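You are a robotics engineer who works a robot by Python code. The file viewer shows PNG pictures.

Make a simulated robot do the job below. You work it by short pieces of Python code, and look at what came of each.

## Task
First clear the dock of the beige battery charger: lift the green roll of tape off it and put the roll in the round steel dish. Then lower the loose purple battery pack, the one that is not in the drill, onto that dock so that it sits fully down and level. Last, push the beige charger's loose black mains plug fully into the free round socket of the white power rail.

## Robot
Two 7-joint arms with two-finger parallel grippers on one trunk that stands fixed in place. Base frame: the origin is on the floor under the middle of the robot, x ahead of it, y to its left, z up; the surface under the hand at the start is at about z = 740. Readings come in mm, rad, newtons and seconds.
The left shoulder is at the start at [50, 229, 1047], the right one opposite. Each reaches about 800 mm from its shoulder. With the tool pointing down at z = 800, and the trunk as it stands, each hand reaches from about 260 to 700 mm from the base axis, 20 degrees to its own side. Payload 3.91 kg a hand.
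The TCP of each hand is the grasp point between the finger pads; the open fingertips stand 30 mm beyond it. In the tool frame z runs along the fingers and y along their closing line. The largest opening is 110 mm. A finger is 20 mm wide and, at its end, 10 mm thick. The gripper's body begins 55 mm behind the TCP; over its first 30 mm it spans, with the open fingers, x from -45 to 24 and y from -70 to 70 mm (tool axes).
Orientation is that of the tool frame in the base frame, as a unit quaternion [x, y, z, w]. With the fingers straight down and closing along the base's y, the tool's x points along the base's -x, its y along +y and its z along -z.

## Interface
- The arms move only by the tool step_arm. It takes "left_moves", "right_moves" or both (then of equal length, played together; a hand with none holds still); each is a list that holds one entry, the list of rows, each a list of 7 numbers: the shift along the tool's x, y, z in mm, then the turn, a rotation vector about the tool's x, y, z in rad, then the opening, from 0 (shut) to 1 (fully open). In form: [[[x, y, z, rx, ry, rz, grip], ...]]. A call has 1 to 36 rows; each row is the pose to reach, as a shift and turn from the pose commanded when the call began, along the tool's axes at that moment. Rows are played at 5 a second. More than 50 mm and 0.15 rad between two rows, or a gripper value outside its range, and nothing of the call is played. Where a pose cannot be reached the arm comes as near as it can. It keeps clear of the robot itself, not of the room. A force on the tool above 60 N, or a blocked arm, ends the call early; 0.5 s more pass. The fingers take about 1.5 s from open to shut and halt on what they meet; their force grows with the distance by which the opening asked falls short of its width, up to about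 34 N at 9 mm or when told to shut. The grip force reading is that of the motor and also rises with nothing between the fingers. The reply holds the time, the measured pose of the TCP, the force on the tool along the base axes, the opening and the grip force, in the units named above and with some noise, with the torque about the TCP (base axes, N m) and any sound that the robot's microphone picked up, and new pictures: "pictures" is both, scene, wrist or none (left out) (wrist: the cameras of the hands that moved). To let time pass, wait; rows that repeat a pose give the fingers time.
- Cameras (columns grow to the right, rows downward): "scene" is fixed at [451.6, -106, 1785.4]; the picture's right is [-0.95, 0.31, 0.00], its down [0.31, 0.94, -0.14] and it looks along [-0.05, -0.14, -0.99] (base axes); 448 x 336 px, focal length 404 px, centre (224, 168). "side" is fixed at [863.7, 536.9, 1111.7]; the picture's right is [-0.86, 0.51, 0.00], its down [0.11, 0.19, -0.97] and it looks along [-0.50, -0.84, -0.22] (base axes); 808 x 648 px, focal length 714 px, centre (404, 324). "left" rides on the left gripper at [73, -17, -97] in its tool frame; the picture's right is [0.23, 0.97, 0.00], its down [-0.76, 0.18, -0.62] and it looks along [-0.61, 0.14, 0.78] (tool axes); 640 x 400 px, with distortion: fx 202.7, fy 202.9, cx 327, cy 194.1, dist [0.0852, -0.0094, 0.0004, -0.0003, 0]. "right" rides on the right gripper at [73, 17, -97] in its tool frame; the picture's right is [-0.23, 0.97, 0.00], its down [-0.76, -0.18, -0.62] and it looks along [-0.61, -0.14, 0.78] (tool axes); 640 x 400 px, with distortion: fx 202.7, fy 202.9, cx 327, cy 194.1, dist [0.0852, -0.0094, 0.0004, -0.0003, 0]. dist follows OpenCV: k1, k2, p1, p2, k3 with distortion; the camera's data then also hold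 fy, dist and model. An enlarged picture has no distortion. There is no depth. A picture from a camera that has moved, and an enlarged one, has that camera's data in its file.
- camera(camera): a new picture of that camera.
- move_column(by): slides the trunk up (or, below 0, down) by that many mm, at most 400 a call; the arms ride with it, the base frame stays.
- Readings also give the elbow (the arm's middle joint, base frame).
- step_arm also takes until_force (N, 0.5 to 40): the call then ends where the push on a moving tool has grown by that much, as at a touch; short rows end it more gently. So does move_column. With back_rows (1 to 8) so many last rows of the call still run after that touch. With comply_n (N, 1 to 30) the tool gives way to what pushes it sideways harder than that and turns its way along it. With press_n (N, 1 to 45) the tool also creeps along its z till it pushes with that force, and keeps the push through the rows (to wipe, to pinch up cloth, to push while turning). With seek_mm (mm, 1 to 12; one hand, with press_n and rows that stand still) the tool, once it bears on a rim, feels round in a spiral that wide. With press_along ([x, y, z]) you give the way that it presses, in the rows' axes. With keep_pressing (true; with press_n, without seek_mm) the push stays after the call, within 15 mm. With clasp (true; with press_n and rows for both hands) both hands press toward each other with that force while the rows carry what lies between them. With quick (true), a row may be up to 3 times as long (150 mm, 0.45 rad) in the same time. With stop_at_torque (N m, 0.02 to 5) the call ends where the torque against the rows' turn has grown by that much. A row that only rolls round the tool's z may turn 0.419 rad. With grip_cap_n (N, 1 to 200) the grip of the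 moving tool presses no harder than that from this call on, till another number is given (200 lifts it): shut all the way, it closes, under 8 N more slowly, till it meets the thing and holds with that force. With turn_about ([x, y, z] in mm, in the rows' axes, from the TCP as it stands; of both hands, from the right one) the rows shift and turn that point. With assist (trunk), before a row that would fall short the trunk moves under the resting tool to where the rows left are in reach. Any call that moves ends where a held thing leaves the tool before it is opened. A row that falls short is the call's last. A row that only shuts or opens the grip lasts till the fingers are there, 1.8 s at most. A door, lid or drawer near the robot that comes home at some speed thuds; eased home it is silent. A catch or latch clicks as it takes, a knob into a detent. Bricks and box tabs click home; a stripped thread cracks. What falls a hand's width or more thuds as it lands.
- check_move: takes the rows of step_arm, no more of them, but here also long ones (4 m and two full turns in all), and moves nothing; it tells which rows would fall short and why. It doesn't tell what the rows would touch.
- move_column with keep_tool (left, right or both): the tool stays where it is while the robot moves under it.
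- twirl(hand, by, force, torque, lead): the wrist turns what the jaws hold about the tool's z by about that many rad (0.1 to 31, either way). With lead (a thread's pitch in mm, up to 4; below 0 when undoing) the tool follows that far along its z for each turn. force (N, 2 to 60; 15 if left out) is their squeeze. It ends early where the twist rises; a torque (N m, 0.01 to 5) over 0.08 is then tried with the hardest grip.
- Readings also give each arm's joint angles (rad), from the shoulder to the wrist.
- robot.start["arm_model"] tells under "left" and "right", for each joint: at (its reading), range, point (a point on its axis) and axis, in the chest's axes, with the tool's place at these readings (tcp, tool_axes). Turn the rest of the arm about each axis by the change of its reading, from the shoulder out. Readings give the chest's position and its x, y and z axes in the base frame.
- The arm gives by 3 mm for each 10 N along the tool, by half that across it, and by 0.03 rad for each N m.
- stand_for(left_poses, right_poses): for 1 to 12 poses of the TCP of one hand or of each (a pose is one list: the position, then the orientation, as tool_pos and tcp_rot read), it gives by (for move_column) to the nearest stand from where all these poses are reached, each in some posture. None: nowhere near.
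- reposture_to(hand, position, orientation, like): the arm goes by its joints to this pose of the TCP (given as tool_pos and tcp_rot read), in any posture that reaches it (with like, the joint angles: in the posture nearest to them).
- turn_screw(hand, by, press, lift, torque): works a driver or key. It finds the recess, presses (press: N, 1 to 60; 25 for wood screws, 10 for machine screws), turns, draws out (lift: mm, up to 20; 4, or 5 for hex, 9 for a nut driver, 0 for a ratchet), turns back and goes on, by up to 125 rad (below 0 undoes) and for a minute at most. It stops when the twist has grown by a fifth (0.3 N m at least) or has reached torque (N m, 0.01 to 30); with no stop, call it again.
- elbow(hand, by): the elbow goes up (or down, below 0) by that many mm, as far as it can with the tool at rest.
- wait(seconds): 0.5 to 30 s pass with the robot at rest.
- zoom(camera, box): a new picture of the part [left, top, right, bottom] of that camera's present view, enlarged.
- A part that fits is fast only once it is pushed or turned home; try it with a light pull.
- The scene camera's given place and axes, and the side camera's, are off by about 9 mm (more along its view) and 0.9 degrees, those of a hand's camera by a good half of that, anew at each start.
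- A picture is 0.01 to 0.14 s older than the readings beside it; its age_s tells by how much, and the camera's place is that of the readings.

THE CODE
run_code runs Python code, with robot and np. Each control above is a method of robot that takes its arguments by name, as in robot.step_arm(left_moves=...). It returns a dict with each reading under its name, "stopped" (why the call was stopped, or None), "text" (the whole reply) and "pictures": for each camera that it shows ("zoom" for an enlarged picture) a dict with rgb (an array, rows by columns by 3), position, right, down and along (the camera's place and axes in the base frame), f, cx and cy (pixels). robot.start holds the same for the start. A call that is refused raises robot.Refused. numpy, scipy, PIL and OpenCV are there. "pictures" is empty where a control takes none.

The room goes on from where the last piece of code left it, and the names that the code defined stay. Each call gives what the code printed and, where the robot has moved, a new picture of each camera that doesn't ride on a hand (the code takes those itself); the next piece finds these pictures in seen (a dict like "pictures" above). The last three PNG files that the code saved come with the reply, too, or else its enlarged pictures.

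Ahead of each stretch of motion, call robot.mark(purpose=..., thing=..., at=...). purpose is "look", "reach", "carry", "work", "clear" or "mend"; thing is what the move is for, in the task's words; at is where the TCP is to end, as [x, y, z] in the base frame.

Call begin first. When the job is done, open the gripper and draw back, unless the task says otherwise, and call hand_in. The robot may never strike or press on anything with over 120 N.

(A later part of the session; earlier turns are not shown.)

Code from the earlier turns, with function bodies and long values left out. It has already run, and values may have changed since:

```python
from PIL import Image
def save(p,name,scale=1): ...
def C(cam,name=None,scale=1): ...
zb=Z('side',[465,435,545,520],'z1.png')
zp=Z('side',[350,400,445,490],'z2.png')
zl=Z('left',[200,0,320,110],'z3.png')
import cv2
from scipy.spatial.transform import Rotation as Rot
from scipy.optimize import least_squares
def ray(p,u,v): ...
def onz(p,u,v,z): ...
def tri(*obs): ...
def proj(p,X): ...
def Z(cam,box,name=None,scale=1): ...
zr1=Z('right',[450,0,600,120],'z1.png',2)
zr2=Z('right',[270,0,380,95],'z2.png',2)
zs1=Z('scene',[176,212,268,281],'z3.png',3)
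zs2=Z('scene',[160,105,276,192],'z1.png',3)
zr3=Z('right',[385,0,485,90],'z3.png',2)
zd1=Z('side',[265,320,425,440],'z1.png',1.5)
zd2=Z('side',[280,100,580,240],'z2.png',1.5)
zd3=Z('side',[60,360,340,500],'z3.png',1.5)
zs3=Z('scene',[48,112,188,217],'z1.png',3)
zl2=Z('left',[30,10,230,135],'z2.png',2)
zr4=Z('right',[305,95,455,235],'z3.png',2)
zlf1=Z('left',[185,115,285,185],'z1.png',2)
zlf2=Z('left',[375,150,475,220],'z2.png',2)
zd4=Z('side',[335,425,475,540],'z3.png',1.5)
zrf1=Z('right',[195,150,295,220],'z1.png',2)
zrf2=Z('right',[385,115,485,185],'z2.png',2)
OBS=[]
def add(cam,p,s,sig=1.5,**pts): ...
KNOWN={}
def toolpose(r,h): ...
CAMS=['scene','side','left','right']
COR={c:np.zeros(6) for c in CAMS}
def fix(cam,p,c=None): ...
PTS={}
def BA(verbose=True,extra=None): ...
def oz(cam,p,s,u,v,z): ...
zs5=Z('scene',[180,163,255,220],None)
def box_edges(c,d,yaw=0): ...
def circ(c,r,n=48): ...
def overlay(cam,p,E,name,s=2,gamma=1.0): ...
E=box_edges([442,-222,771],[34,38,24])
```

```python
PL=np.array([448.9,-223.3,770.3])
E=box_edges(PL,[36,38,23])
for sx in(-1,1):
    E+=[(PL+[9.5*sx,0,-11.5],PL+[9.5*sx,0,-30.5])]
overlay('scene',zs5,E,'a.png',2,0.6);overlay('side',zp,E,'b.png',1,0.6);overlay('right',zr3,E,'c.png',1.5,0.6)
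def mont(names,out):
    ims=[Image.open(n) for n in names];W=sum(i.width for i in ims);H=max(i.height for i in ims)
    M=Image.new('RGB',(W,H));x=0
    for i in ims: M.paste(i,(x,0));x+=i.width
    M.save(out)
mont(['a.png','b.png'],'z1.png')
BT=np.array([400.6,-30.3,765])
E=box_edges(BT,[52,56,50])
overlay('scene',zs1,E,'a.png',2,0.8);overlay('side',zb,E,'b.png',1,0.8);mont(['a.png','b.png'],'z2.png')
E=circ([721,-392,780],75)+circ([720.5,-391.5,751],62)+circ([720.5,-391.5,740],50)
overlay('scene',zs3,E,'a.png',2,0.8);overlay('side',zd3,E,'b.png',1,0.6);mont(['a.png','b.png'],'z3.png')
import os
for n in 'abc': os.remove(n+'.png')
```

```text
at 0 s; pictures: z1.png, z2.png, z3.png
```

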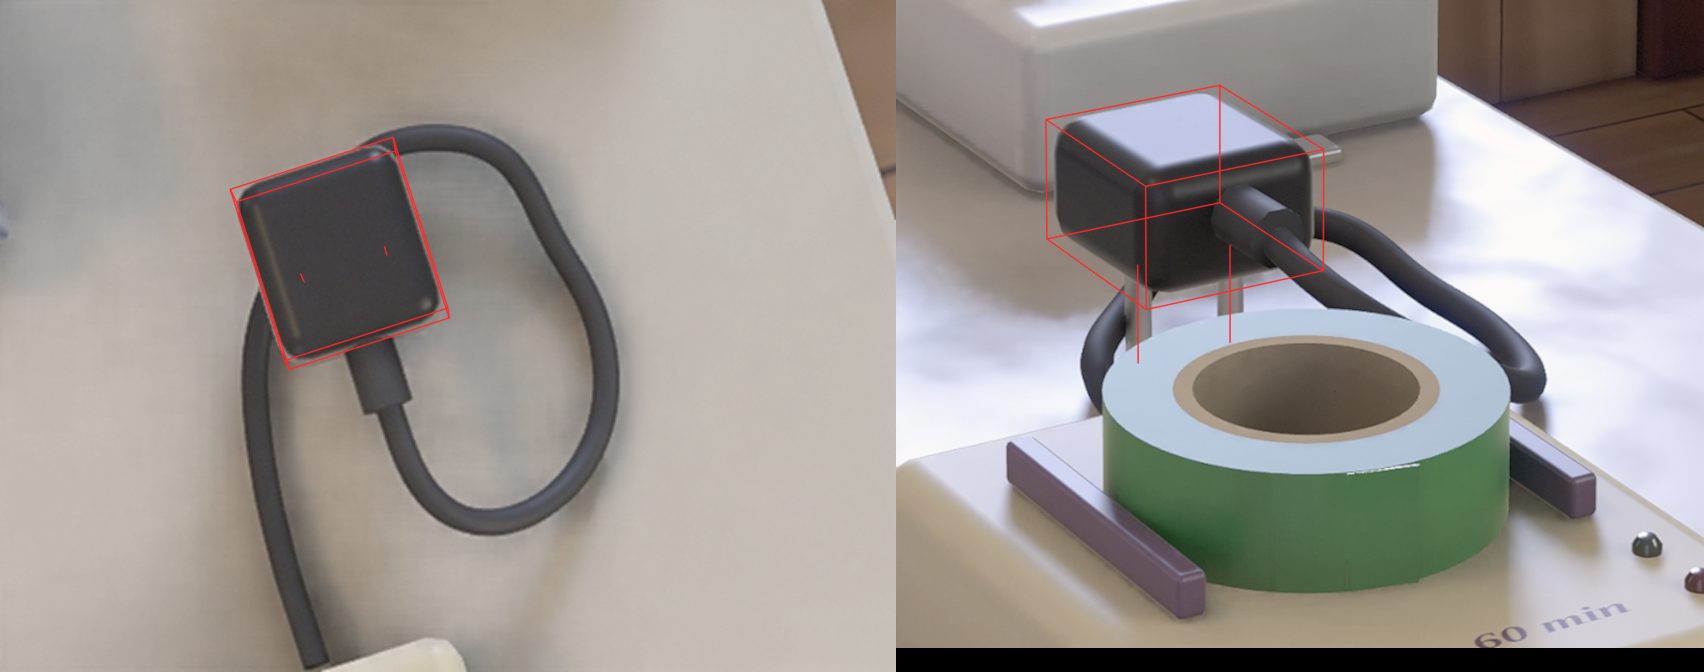

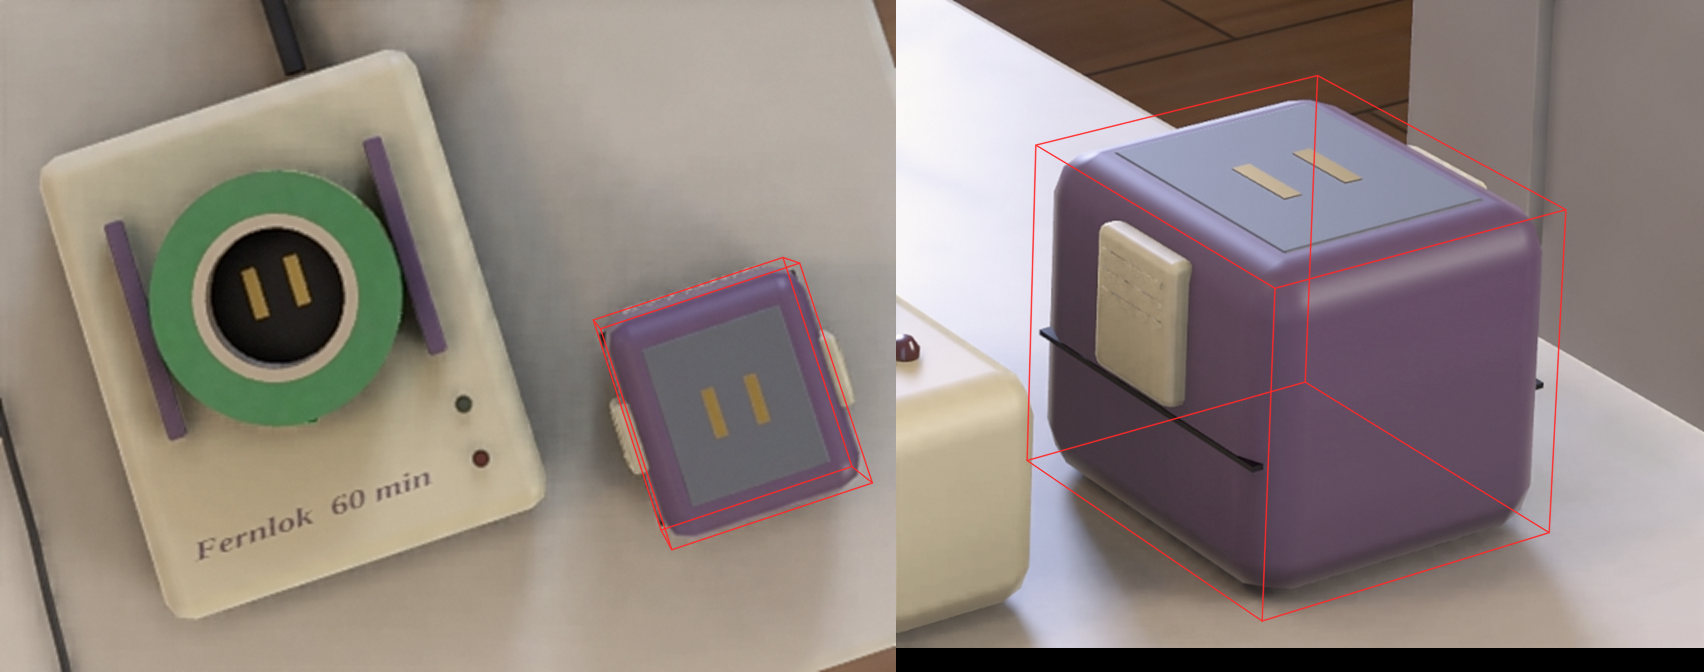

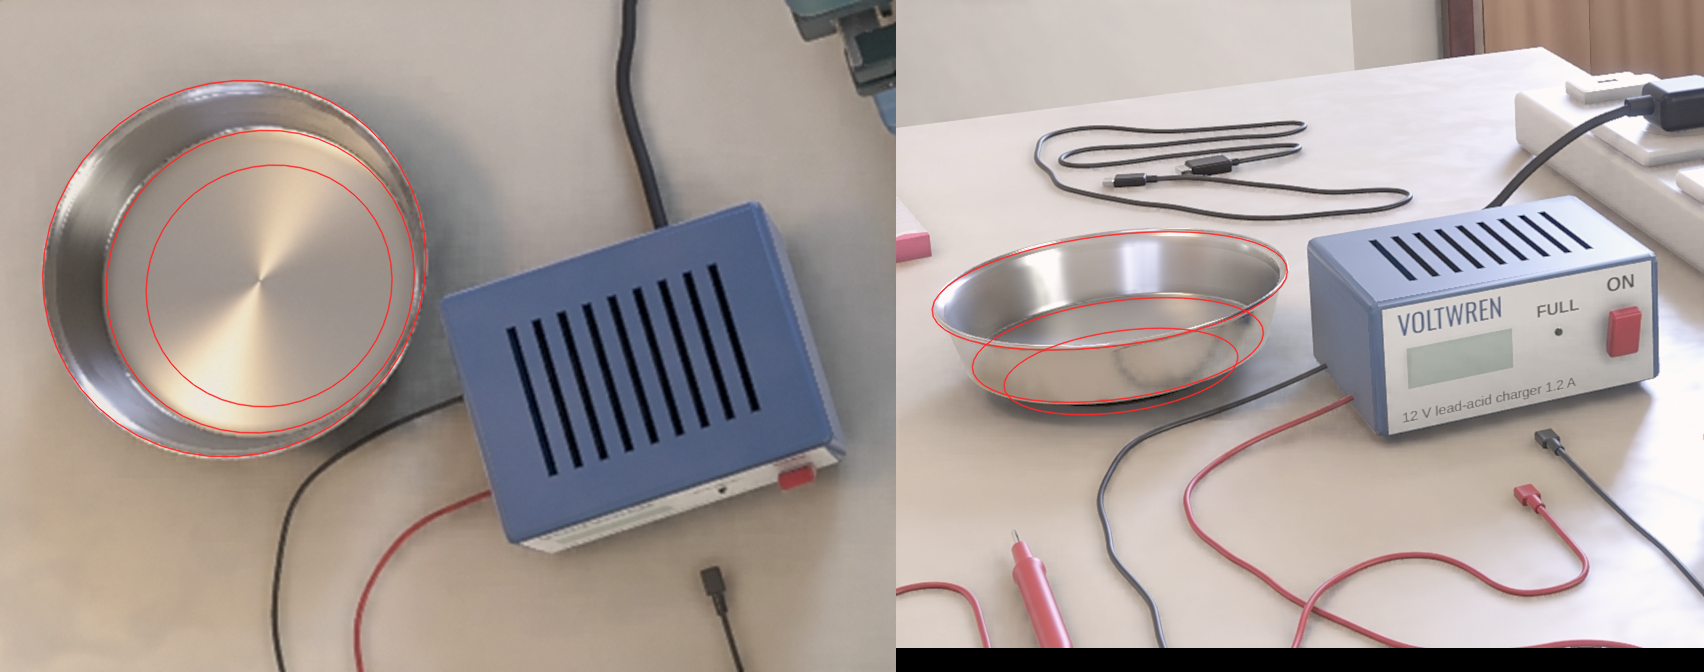

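```python
from scipy.interpolate import PchipInterpolator, CubicSpline
R0=np.diag([-1.,1,-1])
def ori(yaw,lean=0,psi=0):
    return (Rot.from_euler('z',psi,degrees=True)*Rot.from_euler('y',-lean,degrees=True)*Rot.from_euler('z',yaw-psi,degrees=True)).as_matrix()@R0
CMD={'left':(np.array([490.7,45.5,1101.2]),ori(0)),'right':(np.array([446.2,-366.3,1063.1]),ori(0))}
LAST=robot.start
def rows_of(h,poses):
    t0,Rc=CMD[h];rows=[]
    for t,R,g in poses:
        rows.append([float(x) for x in list(Rc.T@(np.array(t)-t0))+list(Rot.from_matrix(Rc.T@R).as_rotvec())+[g]])
    return rows
def steps(h,poses):
    P=[(CMD[h][0],CMD[h][1],0)]+list(poses)
    return (max(np.linalg.norm(np.array(a[0])-b[0]) for a,b in zip(P[:-1],P[1:])),max(Rot.from_matrix(a[1].T@b[1]).magnitude() for a,b in zip(P[:-1],P[1:])))
def show(r,h):
    t,R=toolpose(r,h)
    print('t',r['time'],'stopped:',r['stopped'],'| pos',t,'err',t-CMD[h][0],'roterr deg',np.degrees(Rot.from_matrix(R@CMD[h][1].T).as_rotvec()))
    print('  F',r[h+'_wrist_force'],'M',r[h+'_moment'],'gap',r[h+'_finger_gap'],'gf',r[h+'_gripper_force'],'q',r[h+'_joint angles'],'elbow',r[h+'_elbow'],'chest',r['chest position'])
    ex={k:v for k,v in r.items() if k not in robot.start}
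    if ex: print('  ',ex)
def go(h,poses,**kw):
    global LAST
    r=robot.step_arm(**{h+'_moves':[rows_of(h,poses)]},**kw);LAST=r
    CMD[h]=(np.array(poses[-1][0],float),poses[-1][1])
    show(r,h)
    if r['stopped']: CMD[h]=toolpose(r,h)
    return r
def bez(ctrl,s):
    P=[np.array(c,float) for c in ctrl]
    while len(P)>1: P=[a*(1-s)+b*s for a,b in zip(P[:-1],P[1:])]
    return P[0]
def ease(u,a=0.25):
    u=min(max(u,0),1);v=1/(1-a)
    return v*u*u/(2*a) if u<a else (1-v*(1-u)**2/(2*a) if u>1-a else v*(u-a/2))
def hd(psi): return np.array([np.cos(np.radians(psi)),np.sin(np.radians(psi)),0])
TAPE=np.array([500.4,-90.4,0]);PSI=15;LEAN=30
G1=TAPE-10*hd(PSI)+[0,0,808]
pre=G1+[0,0,45]
N=26;P1=[]
for i in range(1,N+1):
    s=ease(i/N,0.2)
    P1.append((bez([CMD['right'][0],[455,-250,1010],pre+[0,0,70],pre],s),ori((PSI-180)*s,LEAN*s,PSI),1-0.22*s))
print(steps('right',P1))
print(robot.check_move(right_moves=[rows_of('right',P1)])['text'])
DISH=np.array([716,-390.5,0]);PSI2=-8
D1=DISH-10*hd(PSI2)+[0,0,785]
test=[P1[5],P1[11],P1[17],P1[-1],(G1,ori(PSI-180,LEAN,PSI),.7),(G1+[0,0,70],ori(PSI-180,LEAN,PSI),.5),(D1+[0,0,80],ori(PSI2-180,LEAN,PSI2),.5),(D1,ori(PSI2-180,LEAN,PSI2),.5)]
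print(robot.check_move(right_moves=[rows_of('right',test)])['text'])
```

```text
(np.float64(20.5277754453703), 0.14071785108200627)
right hand would fall short: row 22, 23, 24, 25, 26 (row 22: joint 1, 2 at its end (1 is at the shoulder); short by 10.0 mm and 0.122 rad; another posture of the arm reaches the last pose; with assist the robot looks for a place from which the rows are in reach)
right hand would fall short: row 4, 5, 6, 7, 8 (row 4: joint 1, 2 at its end (1 is at the shoulder); short by 15.0 mm and 0.157 rad; another posture of the arm reaches the last pose; with assist the robot looks for a place from which the rows are in reach)
at 0 s; pictures: scene, side
```

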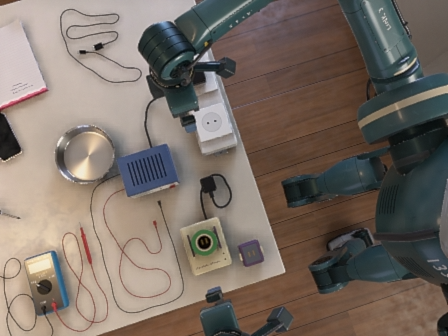

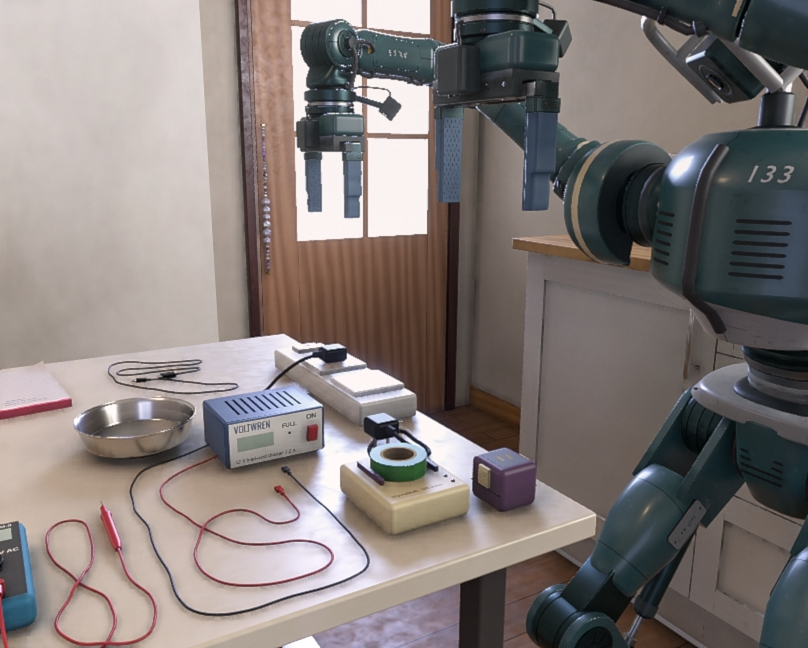

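```python
AM=robot.start['arm_model']
def fk(h,q,chest=None):
    m=AM[h];chest=np.array(LAST['chest position'] if chest is None else chest,float)*[0,0,1]
    R=np.eye(3);t=np.zeros(3);pts=[]
    for i in range(7):
        a=np.array(m['axis'][i]);a=a/np.linalg.norm(a);p=np.array(m['point'][i])
        pts.append(R@p+t+chest)
        Ri=Rot.from_rotvec(a*(q[i]-m['at'][i])).as_matrix()
        t=R@(p-Ri@p)+t;R=R@Ri
    return R@np.array(m['tcp'])+t+chest,R@np.array(m['tool_axes']).T,np.array(pts)
def ik(h,t,R,q0,w=0.02,chest=None):
    lo,hi=np.array(AM[h]['range']).T
    def f(q):
        a,B,_=fk(h,q,chest)
        return np.r_[(a-t)/10,Rot.from_matrix(B@R.T).as_rotvec()*30,w*(q-q0)]
    s=least_squares(f,np.clip(q0,lo+.031,hi-.031),bounds=(lo+.03,hi-.03))
    return s.x,np.linalg.norm(s.fun[:6])
q0=np.array(robot.start['right_joint angles'])
rng=np.random.default_rng(0);lo,hi=np.array(AM['right']['range']).T
pre=G1+[0,0,90];RG=ori(PSI-180,LEAN,PSI)
sols=[]
for k in range(60):
    q,e=ik('right',pre,RG,rng.uniform(lo,hi))
    if e<0.05: sols.append(q)
for q in sorted(sols,key=lambda q:q[0]):
    path=[fk('right',q0+(q-q0)*s) for s in np.linspace(0,1,21)]
    T=np.array([p[0] for p in path]);d=(T[-1]-T[0]);d/=np.linalg.norm(d)
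    dev=np.linalg.norm(np.cross(T-T[0],d),axis=1).max()
    print(q,'elbow',path[-1][2][3].round(),'dev',round(dev),'minz',T[:,2].min().round(),'len',np.linalg.norm(np.diff(T,axis=0),axis=1).sum().round(),'dq',np.abs(q-q0).max().round(2))
```

```text
[ 0.81  0.25 -0.59  1.99 -2.61  1.98  0.56] elbow [ 281. -296.  851.] dev 264 minz 791.0 len 780.0 dq 3.37
[ 0.81  0.25 -0.59  1.99 -2.61  1.98  0.56] elbow [ 281. -296.  851.] dev 264 minz 791.0 len 780.0 dq 3.37
[ 0.81  0.25 -0.59  1.99 -2.61  1.98  0.56] elbow [ 281. -296.  851.] dev 264 minz 791.0 len 780.0 dq 3.37
[ 0.86  0.32 -0.67  1.99  0.62 -1.93 -2.5 ] elbow [ 287. -316.  866.] dev 193 minz 887.0 len 713.0 dq 3.5
[ 0.96  0.42 -0.8   1.99 -2.4   1.84  0.76] elbow [ 295. -344.  894.] dev 246 minz 808.0 len 751.0 dq 3.57
[ 1.1   0.52 -0.96  1.99 -2.28  1.73  0.87] elbow [ 301. -370.  932.] dev 235 minz 819.0 len 736.0 dq 3.68
[ 1.12  0.54 -0.99  1.99  0.88 -1.71 -2.25] elbow [ 302. -374.  938.] dev 176 minz 898.0 len 657.0 dq 3.28
[ 1.67  0.66 -1.64  1.99 -1.97  1.29  1.14] elbow [ 306. -403. 1073.] dev 209 minz 847.0 len 706.0 dq 3.95
[ 1.7   0.66 -1.67  1.99 -1.96  1.27  1.15] elbow [ 306. -403. 1079.] dev 208 minz 847.0 len 705.0 dq 3.96
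[ 1.72  0.66 -1.7   1.99 -1.95  1.25  1.15] elbow [ 305. -402. 1085.] dev 208 minz 848.0 len 704.0 dq 3.96
[ 1.72  0.66 -1.7   1.99 -1.95  1.25  1.15] elbow [ 305. -402. 1085.] dev 208 minz 848.0 len 704.0 dq 3.96
[ 1.81  0.64 -1.8   1.99 -1.91  1.18  1.18] elbow [ 303. -399. 1106.] dev 205 minz 851.0 len 701.0 dq 3.99
[ 2.02  0.58 -2.05  1.99 -1.83  1.    1.24] elbow [ 296. -384. 1156.] dev 198 minz 856.0 len 692.0 dq 4.05
[ 2.1   0.54 -2.14  1.99  1.35 -0.93 -1.87] elbow [ 292. -374. 1177.] dev 134 minz 898.0 len 588.0 dq 2.68
[ 2.41  0.27 -2.54  1.99 -1.59  0.53  1.34] elbow [ 265. -300. 1260.] dev 184 minz 865.0 len 767.0 dq 4.15
[ 2.41  0.27 -2.54  1.99 -1.59  0.53  1.34] elbow [ 265. -300. 1260.] dev 184 minz 865.0 len 767.0 dq 4.15
[ 2.41  0.27 -2.54  1.99 -1.59  0.53  1.34] elbow [ 265. -300. 1260.] dev 184 minz 865.0 len 767.0 dq 4.15
[ 2.41  0.27 -2.54  1.99 -1.59  0.53  1.34] elbow [ 265. -300. 1260.] dev 184 minz 865.0 len 767.0 dq 4.15
at 0 s; pictures: none, as the robot has not moved
```

```python
pre=G1+[-10,-10,112]
for seed in ([2.0,.58,-2.0,2,-1.8,1.,1.2],[2.2,.5,-2.15,2,-1.8,1.,1.2],[1.7,.66,-1.6,2,-1.9,1.2,1.1]):
    q,e=ik('right',pre,RG,np.array(seed))
    path=[fk('right',q0+(q-q0)*s) for s in np.linspace(0,1,11)]
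    T=np.array([p[0] for p in path]);d=(T[-1]-T[0]);d/=np.linalg.norm(d)
    print(q,e,'dev',np.linalg.norm(np.cross(T-T[0],d),axis=1).max())
    for p in path: print('   ',p[0].round(),p[1][:,2],'elbow',p[2][3].round())
    for nm,t,R in [('grasp',G1,RG),('mid',(G1+D1)/2+[0,0,90],ori(-176,LEAN,4)),('over',D1+[0,0,70],ori(PSI2-180,LEAN,PSI2)),('dish',D1,ori(PSI2-180,LEAN,PSI2)),('plug',np.array([449,-223,792]),ori(-90)),('sock',np.array([393,-371,818]),ori(-90))]:
        q,e=ik('right',t,R,q);print(nm,q,round(e,3),fk('right',q)[2][3].round())
```

```text
[ 2.05  0.64 -2.    2.03 -1.78  1.05  1.21] 1.611796460893823e-06 dev 183.96577007827037
    [ 446. -365. 1063.] [ 0. -0. -1.] elbow [ 157. -448. 1240.]
    [ 417. -447. 1053.] [ 0.09  0.02 -1.  ] elbow [ 101. -484. 1217.]
    [ 392. -494. 1016.] [ 0.16  0.08 -0.98] elbow [  62. -512. 1175.]
    [ 386. -501.  964.] [ 0.21  0.17 -0.96] elbow [  46. -531. 1122.]
    [ 402. -471.  916.] [ 0.24  0.26 -0.93] elbow [  57. -539. 1070.]
    [ 432. -410.  885.] [ 0.26  0.34 -0.9 ] elbow [  90. -537. 1030.]
    [ 462. -331.  875.] [ 0.26  0.39 -0.88] elbow [ 139. -524. 1011.]
    [ 481. -248.  883.] [ 0.27  0.39 -0.88] elbow [ 192. -503. 1016.]
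    [ 486. -175.  897.] [ 0.3   0.35 -0.89] elbow [ 241. -474. 1047.]
    [ 483. -124.  909.] [ 0.37  0.26 -0.89] elbow [ 274. -439. 1098.]
    [ 481. -103.  920.] [ 0.48  0.13 -0.87] elbow [ 284. -399. 1161.]
grasp [ 1.8   0.55 -2.09  1.96 -2.11  0.95  1.38] 0.0 [ 318. -378. 1100.]
mid [ 1.88  0.78 -2.    1.6  -1.75  0.97  0.84] 0.0 [ 275. -434. 1110.]
over [ 1.63  0.61 -1.86  0.76 -1.51  0.93  0.32] 0.0 [ 314. -392. 1057.]
dish [ 1.49  0.57 -1.86  0.67 -1.5   0.81  0.3 ] 0.0 [ 320. -380. 1021.]
plug [ 1.73  0.83 -1.99  1.83 -1.54  1.25 -0.6 ] 0.0 [ 270. -446. 1075.]
sock [ 1.83  1.33 -1.99  1.96 -1.58  1.39 -0.95] 0.0 [ 141. -526. 1063.]
[ 2.17  0.59 -2.14  2.03 -1.73  0.95  1.23] 1.7840664329698019e-06 dev 181.63526179822426
    [ 446. -365. 1063.] [ 0. -0. -1.] elbow [ 157. -448. 1240.]
    [ 417. -448. 1052.] [ 0.1   0.03 -0.99] elbow [  99. -485. 1216.]
    [ 393. -494. 1013.] [ 0.18  0.1  -0.98] elbow [  59. -514. 1172.]
    [ 390. -498.  960.] [ 0.24  0.2  -0.95] elbow [  46. -532. 1117.]
    [ 410. -461.  912.] [ 0.27  0.31 -0.91] elbow [  60. -539. 1064.]
    [ 442. -393.  884.] [ 0.28  0.39 -0.88] elbow [  97. -535. 1026.]
    [ 471. -307.  878.] [ 0.27  0.44 -0.85] elbow [ 149. -521. 1011.]
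    [ 486. -222.  888.] [ 0.27  0.44 -0.85] elbow [ 204. -498. 1024.]
    [ 486. -151.  901.] [ 0.3   0.39 -0.87] elbow [ 250. -466. 1062.]
    [ 481. -110.  911.] [ 0.37  0.28 -0.89] elbow [ 277. -429. 1121.]
    [ 481. -103.  920.] [ 0.48  0.13 -0.87] elbow [ 278. -386. 1189.]
grasp [ 1.89  0.5  -2.2   1.96 -2.08  0.87  1.44] 0.0 [ 319. -364. 1124.]
mid [ 1.95  0.75 -2.12  1.6  -1.69  0.91  0.85] 0.0 [ 275. -427. 1128.]
over [ 1.66  0.6  -1.96  0.76 -1.43  0.9   0.32] 0.0 [ 315. -390. 1065.]
dish [ 1.52  0.56 -1.95  0.67 -1.42  0.78  0.29] 0.0 [ 322. -378. 1027.]
plug [ 1.79  0.81 -2.07  1.83 -1.5   1.2  -0.61] 0.0 [ 272. -442. 1088.]
sock [ 1.91  1.32 -2.09  1.96 -1.57  1.36 -0.95] 0.0 [ 142. -525. 1069.]
[ 1.74  0.7  -1.64  2.03 -1.91  1.31  1.13] 2.245756904542201e-06 dev 193.7192246444423
    [ 446. -365. 1063.] [ 0. -0. -1.] elbow [ 157. -448. 1240.]
    [ 417. -442. 1052.] [ 0.07  0.01 -1.  ] elbow [ 106. -483. 1218.]
    [ 391. -489. 1019.] [ 0.12  0.05 -0.99] elbow [  70. -510. 1179.]
    [ 379. -504.  972.] [ 0.15  0.11 -0.98] elbow [  52. -529. 1130.]
    [ 387. -486.  924.] [ 0.17  0.18 -0.97] elbow [  56. -538. 1079.]
    [ 410. -440.  887.] [ 0.18  0.24 -0.95] elbow [  81. -538. 1036.]
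    [ 440. -374.  869.] [ 0.2   0.28 -0.94] elbow [ 121. -528. 1006.]
    [ 466. -298.  870.] [ 0.23  0.28 -0.93] elbow [ 171. -510.  996.]
    [ 481. -222.  883.] [ 0.28  0.25 -0.92] elbow [ 222. -484. 1008.]
    [ 485. -155.  902.] [ 0.37  0.2  -0.91] elbow [ 266. -452. 1040.]
    [ 481. -103.  920.] [ 0.48  0.13 -0.87] elbow [ 297. -414. 1088.]
grasp [ 1.52  0.64 -1.76  1.96 -2.19  1.16  1.22] 0.0 [ 310. -399. 1031.]
mid [ 1.63  0.82 -1.64  1.6  -1.89  1.15  0.79] 0.0 [ 275. -443. 1060.]
over [ 1.52  0.63 -1.56  0.76 -1.74  1.02  0.32] 0.0 [ 312. -395. 1034.]
dish [ 1.4   0.58 -1.57  0.67 -1.74  0.89  0.29] 0.0 [ 316. -383. 1001.]
plug [ 1.54  0.87 -1.74  1.83 -1.64  1.39 -0.61] 0.0 [ 264. -454. 1037.]
sock [ 1.59  1.35 -1.72  1.96 -1.62  1.45 -0.95] 0.0 [ 139. -527. 1046.]
at 0 s; pictures: none, as the robot has not moved
```

```python
pre=G1+[-8,-8,132]
q,e=ik('right',pre,RG,np.array([2.05,.64,-2.0,2,-1.8,1.,1.2]));print(q,e)
robot.mark(purpose='reach',thing='green roll of tape',at=[float(x) for x in G1])
r=robot.reposture_to(hand='right',position=[float(x) for x in pre],orientation=[float(x) for x in Rot.from_matrix(RG).as_quat()],like=[float(x) for x in q]);LAST=r
CMD['right']=(pre,RG);show(r,'right');print(r['text'])
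pr1=C('right','z1.png',2)
```

```text
[ 2.09  0.63 -1.99  2.01 -1.72  1.07  1.17] 3.0147055934931498e-06
t 5.4 stopped: None | pos [ 482.4 -101.1  939.5] err [-0.34 -0.11 -0.5 ] roterr deg [-0.03  0.07 -0.25]
  F [-0.5, -0.4, 0.4] M [-0.02, -0.01, -0.03] gap 110.3 gf 0.0 q [2.046, 0.648, -1.925, 2.009, -1.738, 1.119, 1.164] elbow [283.0, -400.3, 1160.0] chest [-0.9, -0.3, 1047.7]
time: 5.4
left_tool_pos: [491.3, 46.3, 1100.9]
left_tcp_rot: [0.001, 1.0, 0.0, 0.0]
left_wrist_force: [-0.7, -0.5, 0.4]
left_moment: [-0.02, -0.01, -0.02]
left_finger_gap: 110.0
left_gripper_force: 0.1
left_joint angles: [2.021, 0.204, -1.473, 1.133, -1.232, 1.918, -2.131]
left_elbow: [324.1, 273.0, 1182.0]
right_tool_pos: [482.4, -101.1, 939.5]
right_tcp_rot: [0.958, 0.124, 0.256, -0.033]
right_wrist_force: [-0.5, -0.4, 0.4]
right_moment: [-0.02, -0.01, -0.03]
right_finger_gap: 110.3
right_gripper_force: 0.0
right_joint angles: [2.046, 0.648, -1.925, 2.009, -1.738, 1.119, 1.164]
right_elbow: [283.0, -400.3, 1160.0]
trunk travel left (down, up): [-267.0, 236.0]
chest position: [-0.9, -0.3, 1047.7]
chest axes: [[1.0, 0.0, 0.0], [0.0, 1.0, 0.0], [0.0, 0.0, 1.0]]
at 5 s; pictures: scene, side, z1.png
```

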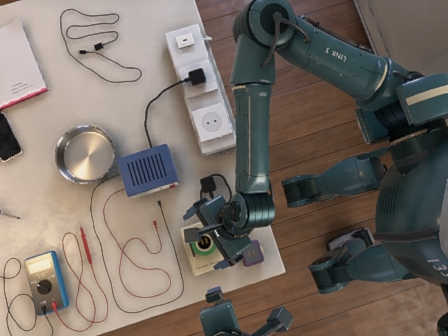

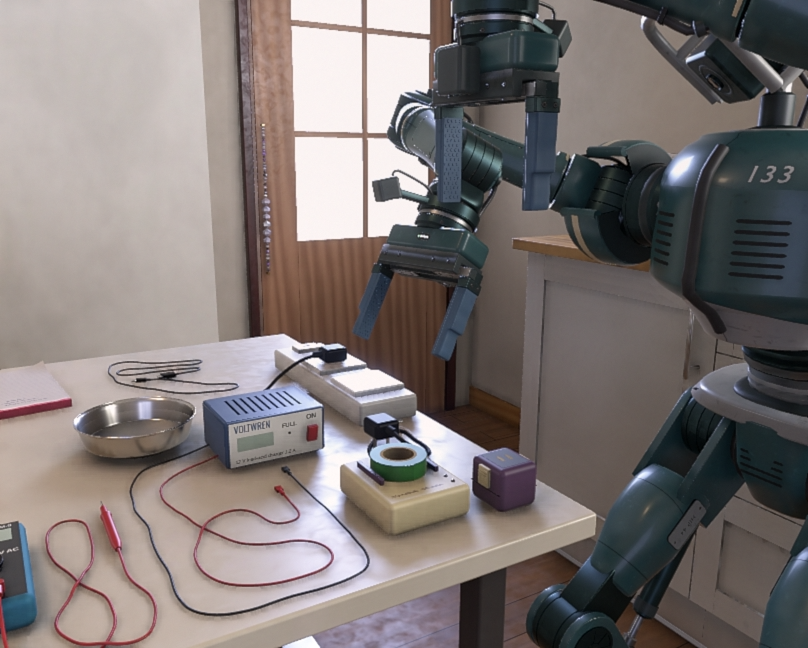

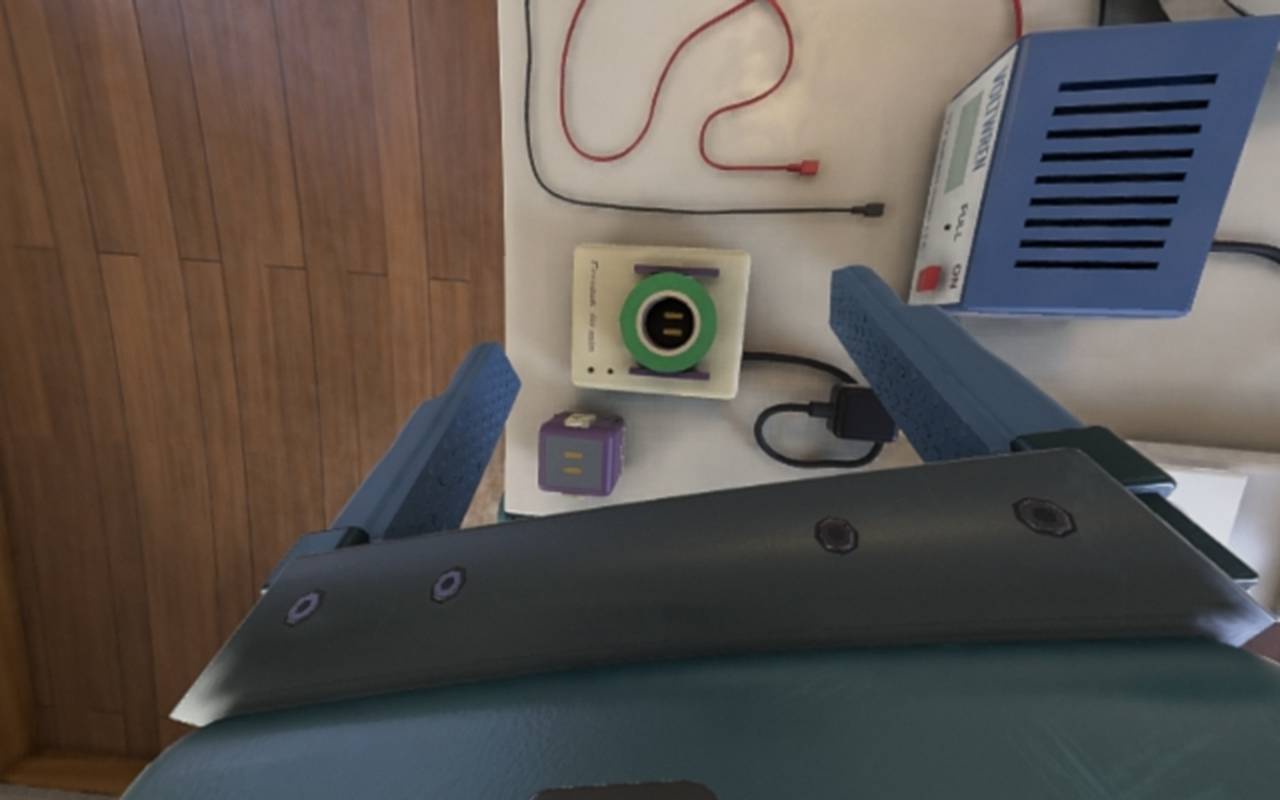

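```python
def cross(X,d=1.5): return [(X-[d,0,0],X+[d,0,0]),(X-[0,d,0],X+[0,d,0])]
za=Z('right',[255,110,455,255]);zb2=Z('right',[420,20,630,160])
E=sum([cross(X) for X in PTS.values()],[])+circ(PTS['tape'],31)
overlay('right',za,E,'z1.png',2);overlay('right',zb2,E,'z2.png',2)
zd5=Z('side',[335,255,495,385])
t,R=toolpose(LAST,'right')
E=[]
for sy in(-1,1):
    V=[t+R@np.array(v) for v in[(10,55*sy,0),(10,55*sy,30),(-10,55*sy,30),(-10,55*sy,0)]]
    E+=list(zip(V[:-1],V[1:]))
overlay('side',zd5,E,'z3.png',1.5,0.7)
for n in['Lg','Lr','c1','c2','b1','b2','tape']: print(n,proj(fix('right',za),PTS[n])*2)
for n in['sA','sB','sC','sD','full','spade']: print(n,proj(fix('right',zb2),PTS[n])*2)
```

```text
Lg [371.41 414.12]
Lr [316.89 410.02]
c1 [547.28 257.77]
c2 [543.67 303.42]
b1 [270.03 647.13]
b2 [268.89 689.02]
tape [532.14 281.45]
sA [948.03 641.33]
sB [596.93 623.53]
sC [1066.06  154.51]
sD [687.91 149.58]
full [413.66 514.1 ]
spade [213.22 459.6 ]
at 5 s; pictures: z1.png, z2.png, z3.png
```

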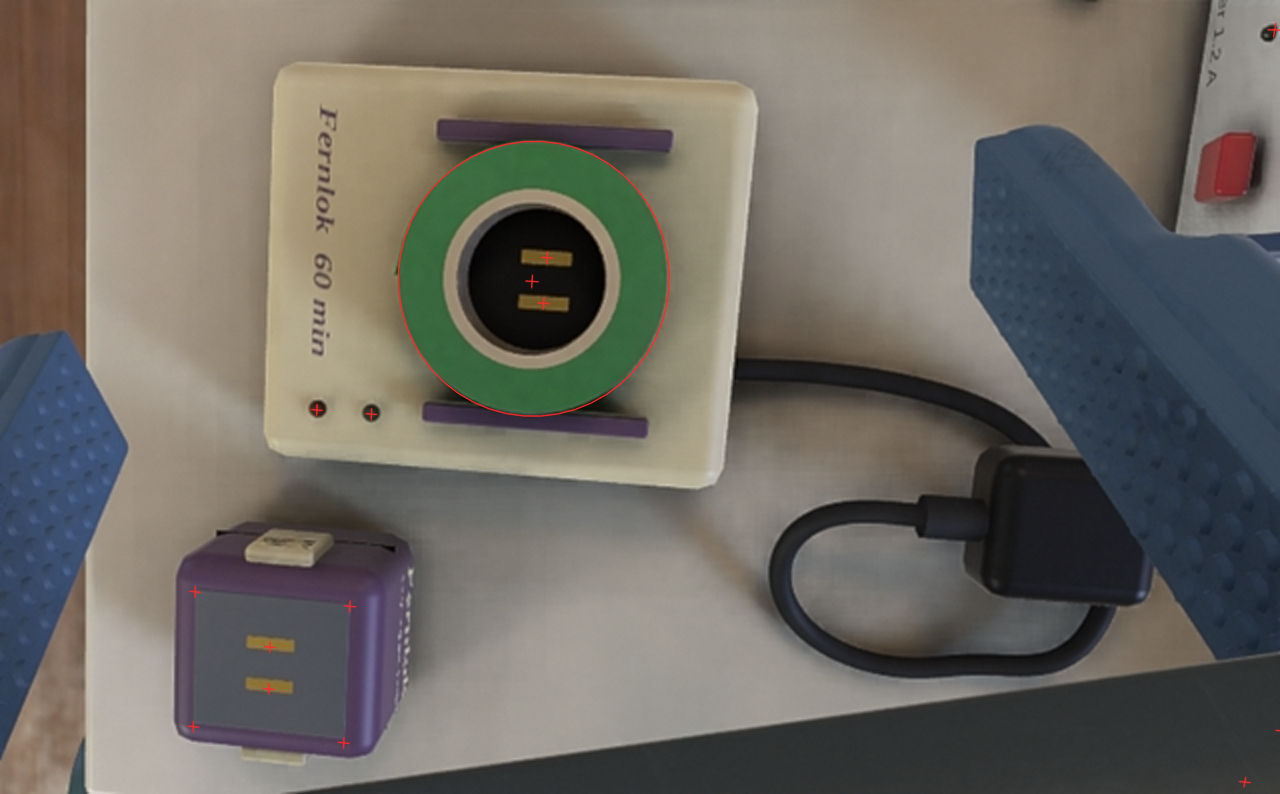

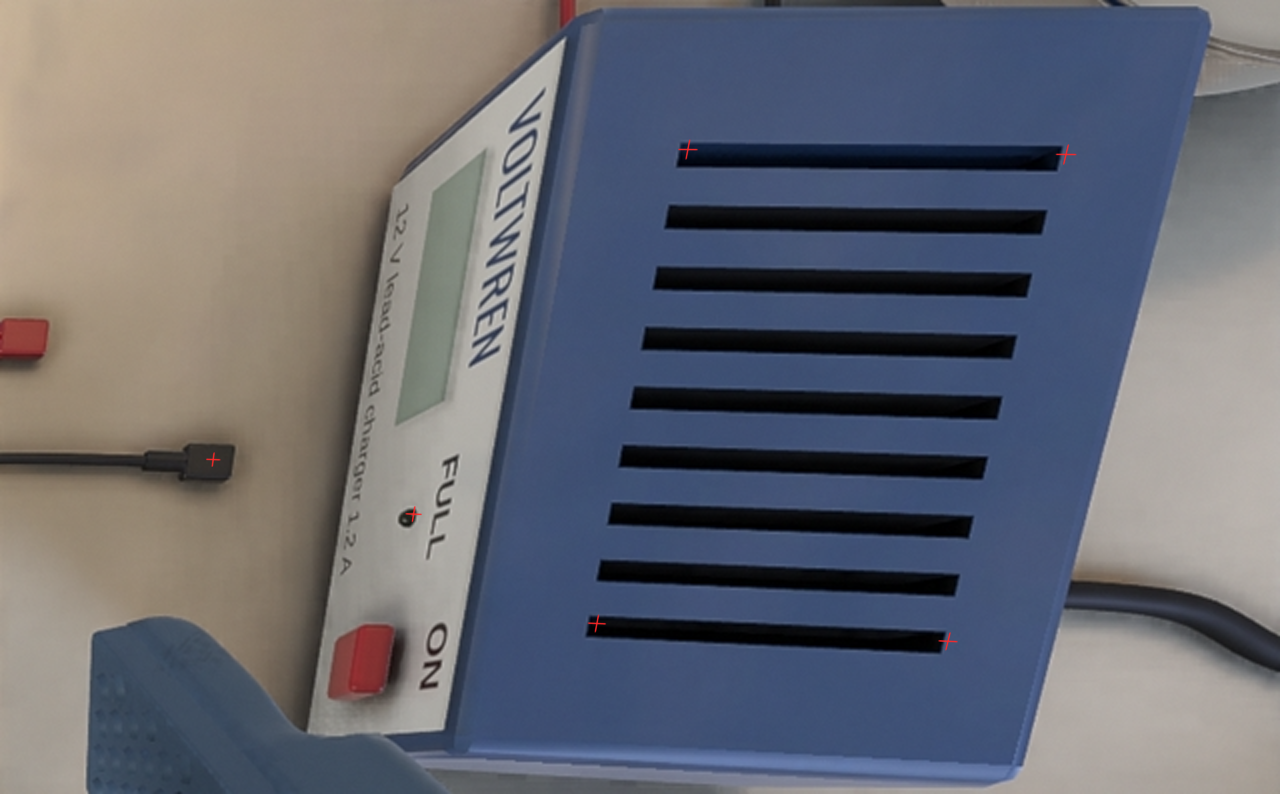

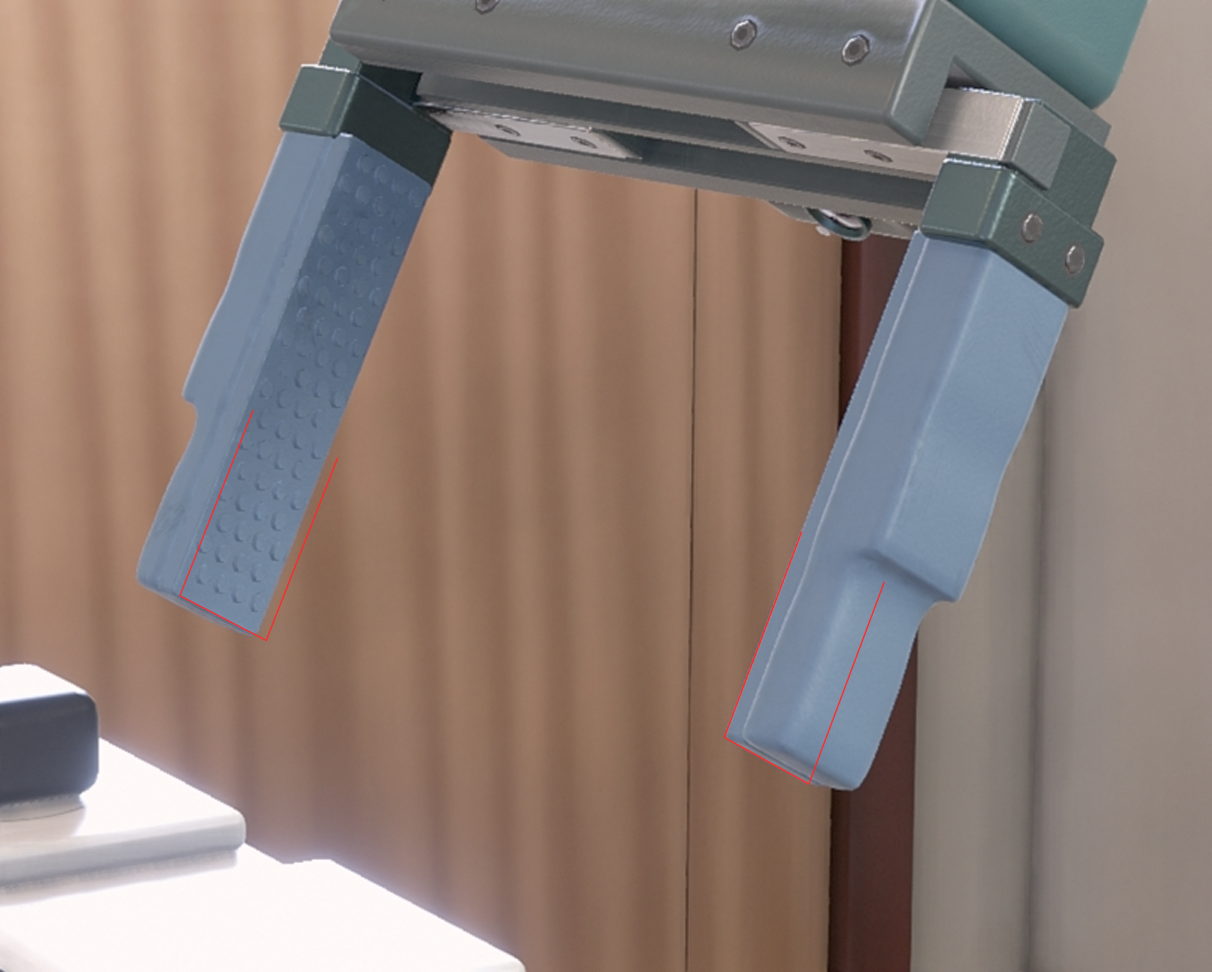

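```python
add('right',za,2,1.2,Lg=(371.5,412.5),Lr=(317.5,408.5),c1=(546.5,258),c2=(543.5,303.5),b1=(270.5,644),b2=(269.5,686),tape=(532,279))
add('right',zb2,2,1.5,sA=(943,642),sB=(588,626),sC=(1060,159),sD=(678,154),full=(407,518),spade=(210,462))
add('side',zd5,1.5,3,k1=(180,596),k2=(259,634),k3=(727,738))
KNOWN['k1']=t+R@[10,55,30];KNOWN['k2']=t+R@[-10,55,30];KNOWN['k3']=t+R@[10,-55,30]
BA()
TAPE=PTS['tape']*[1,1,0]
G1=TAPE-10*hd(PSI)+[0,0,808.5];print(G1)
assert np.linalg.norm(TAPE[:2]-[500.4,-90.4])<2
N=9;P=[]
for i in range(1,N+1):
    s=ease(i/N,0.4)
    P.append((bez([pre,G1+[0,0,80],G1+[0,0,30],G1],s),RG,1-0.28*min(1,i/6)))
robot.mark(purpose='reach',thing='green roll of tape',at=[float(x) for x in G1])
print(robot.check_move(right_moves=[rows_of('right',P)])['text'])
r=go('right',P+[(G1,RG,0.0)],grip_cap_n=16)
Z('side',[320,370,520,530],'z1.png',1.5);C('right','z2.png',2);
```

```text
scene [ 1.38 -4.02  6.21] [ 0.1   0.2  -0.36] sd [3.94 4.58 1.29]
side [-2.22  2.36 -6.13] [-0.18 -0.14 -0.36] sd [1.46 1.4  1.49]
left [-0.44 -0.09  7.65] [-0.34 -0.55  0.24] sd [0.31 0.45 0.49]
right [-2.87 -1.58  5.81] [ 0.1   0.13 -0.03] sd [0.52 0.39 0.48]
Lg [464.64 -50.18 775.13] [0.29 0.3  0.58]
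Lr [464.69 -36.08 775.17] [0.3  0.32 0.58]
b1 [406.09 -29.9  790.04] [0.37 0.41 0.64]
b2 [394.96 -29.89 789.93] [0.37 0.42 0.65]
c1 [506.08 -92.15 775.07] [0.28 0.27 1.24]
c2 [495.05 -92.11 775.54] [0.27 0.28 1.23]
dish [ 720.04 -391.65  752.04] [1.1  0.83 2.01]
full [ 564.55 -249.5   775.67] [0.28 0.35 0.64]
h1 [ 401.96 -371.15  783.61] [0.45 0.39 2.14]
h2 [ 382.84 -371.14  783.61] [0.44 0.4  2.14]
p1 [418.32 -49.81 789.6 ] [0.34 0.4  0.62]
p2 [418.55 -10.22 789.69] [0.36 0.41 0.62]
p3 [382.74 -10.15 789.66] [0.44 0.5  0.62]
p4 [382.4  -49.48 789.55] [0.41 0.48 0.63]
sA [ 540.33 -330.56  802.53] [0.37 0.3  0.57]
sB [ 540.59 -270.98  802.5 ] [0.25 0.2  0.55]
sC [ 620.49 -330.78  802.53] [0.39 0.38 0.57]
sD [ 620.82 -271.01  802.43] [0.31 0.31 0.57]
spade [ 582.4  -220.57  742.94] [0.3  0.32 0.81]
tabc [ 375.37 -291.2   741.91] [0.36 0.38 0.84]
tabs [ 392.49 -295.71  746.03] [0.38 0.39 1.93]
tape [500.48 -90.18 793.59] [0.3  0.27 0.57]
resid side sA [-2.53 -0.88]
resid right rfpp [-3.82 -0.52]
resid right rfmp [-3.55  1.23]
resid side k2 [2.4  1.29]
[490.82 -92.77 808.5 ]
every row is in reach
t 9.2 stopped: None | pos [491.3 -92.  808.9] err [0.48 0.77 0.4 ] roterr deg [-0.16  0.17 -0.28]
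  F [0.2, 0.6, -0.2] M [-0.02, 0.02, 0.02] gap 59.4 gf 16.6 q [1.799, 0.557, -2.077, 1.955, -2.089, 0.963, 1.365] elbow [320.7, -375.5, 1094.6] chest [0.4, -0.1, 1044.7]
   {"right joints allow a turn about the tool's z of": [2.618, -4.712]}
at 9 s; pictures: scene, side, z1.png, z2.png
```

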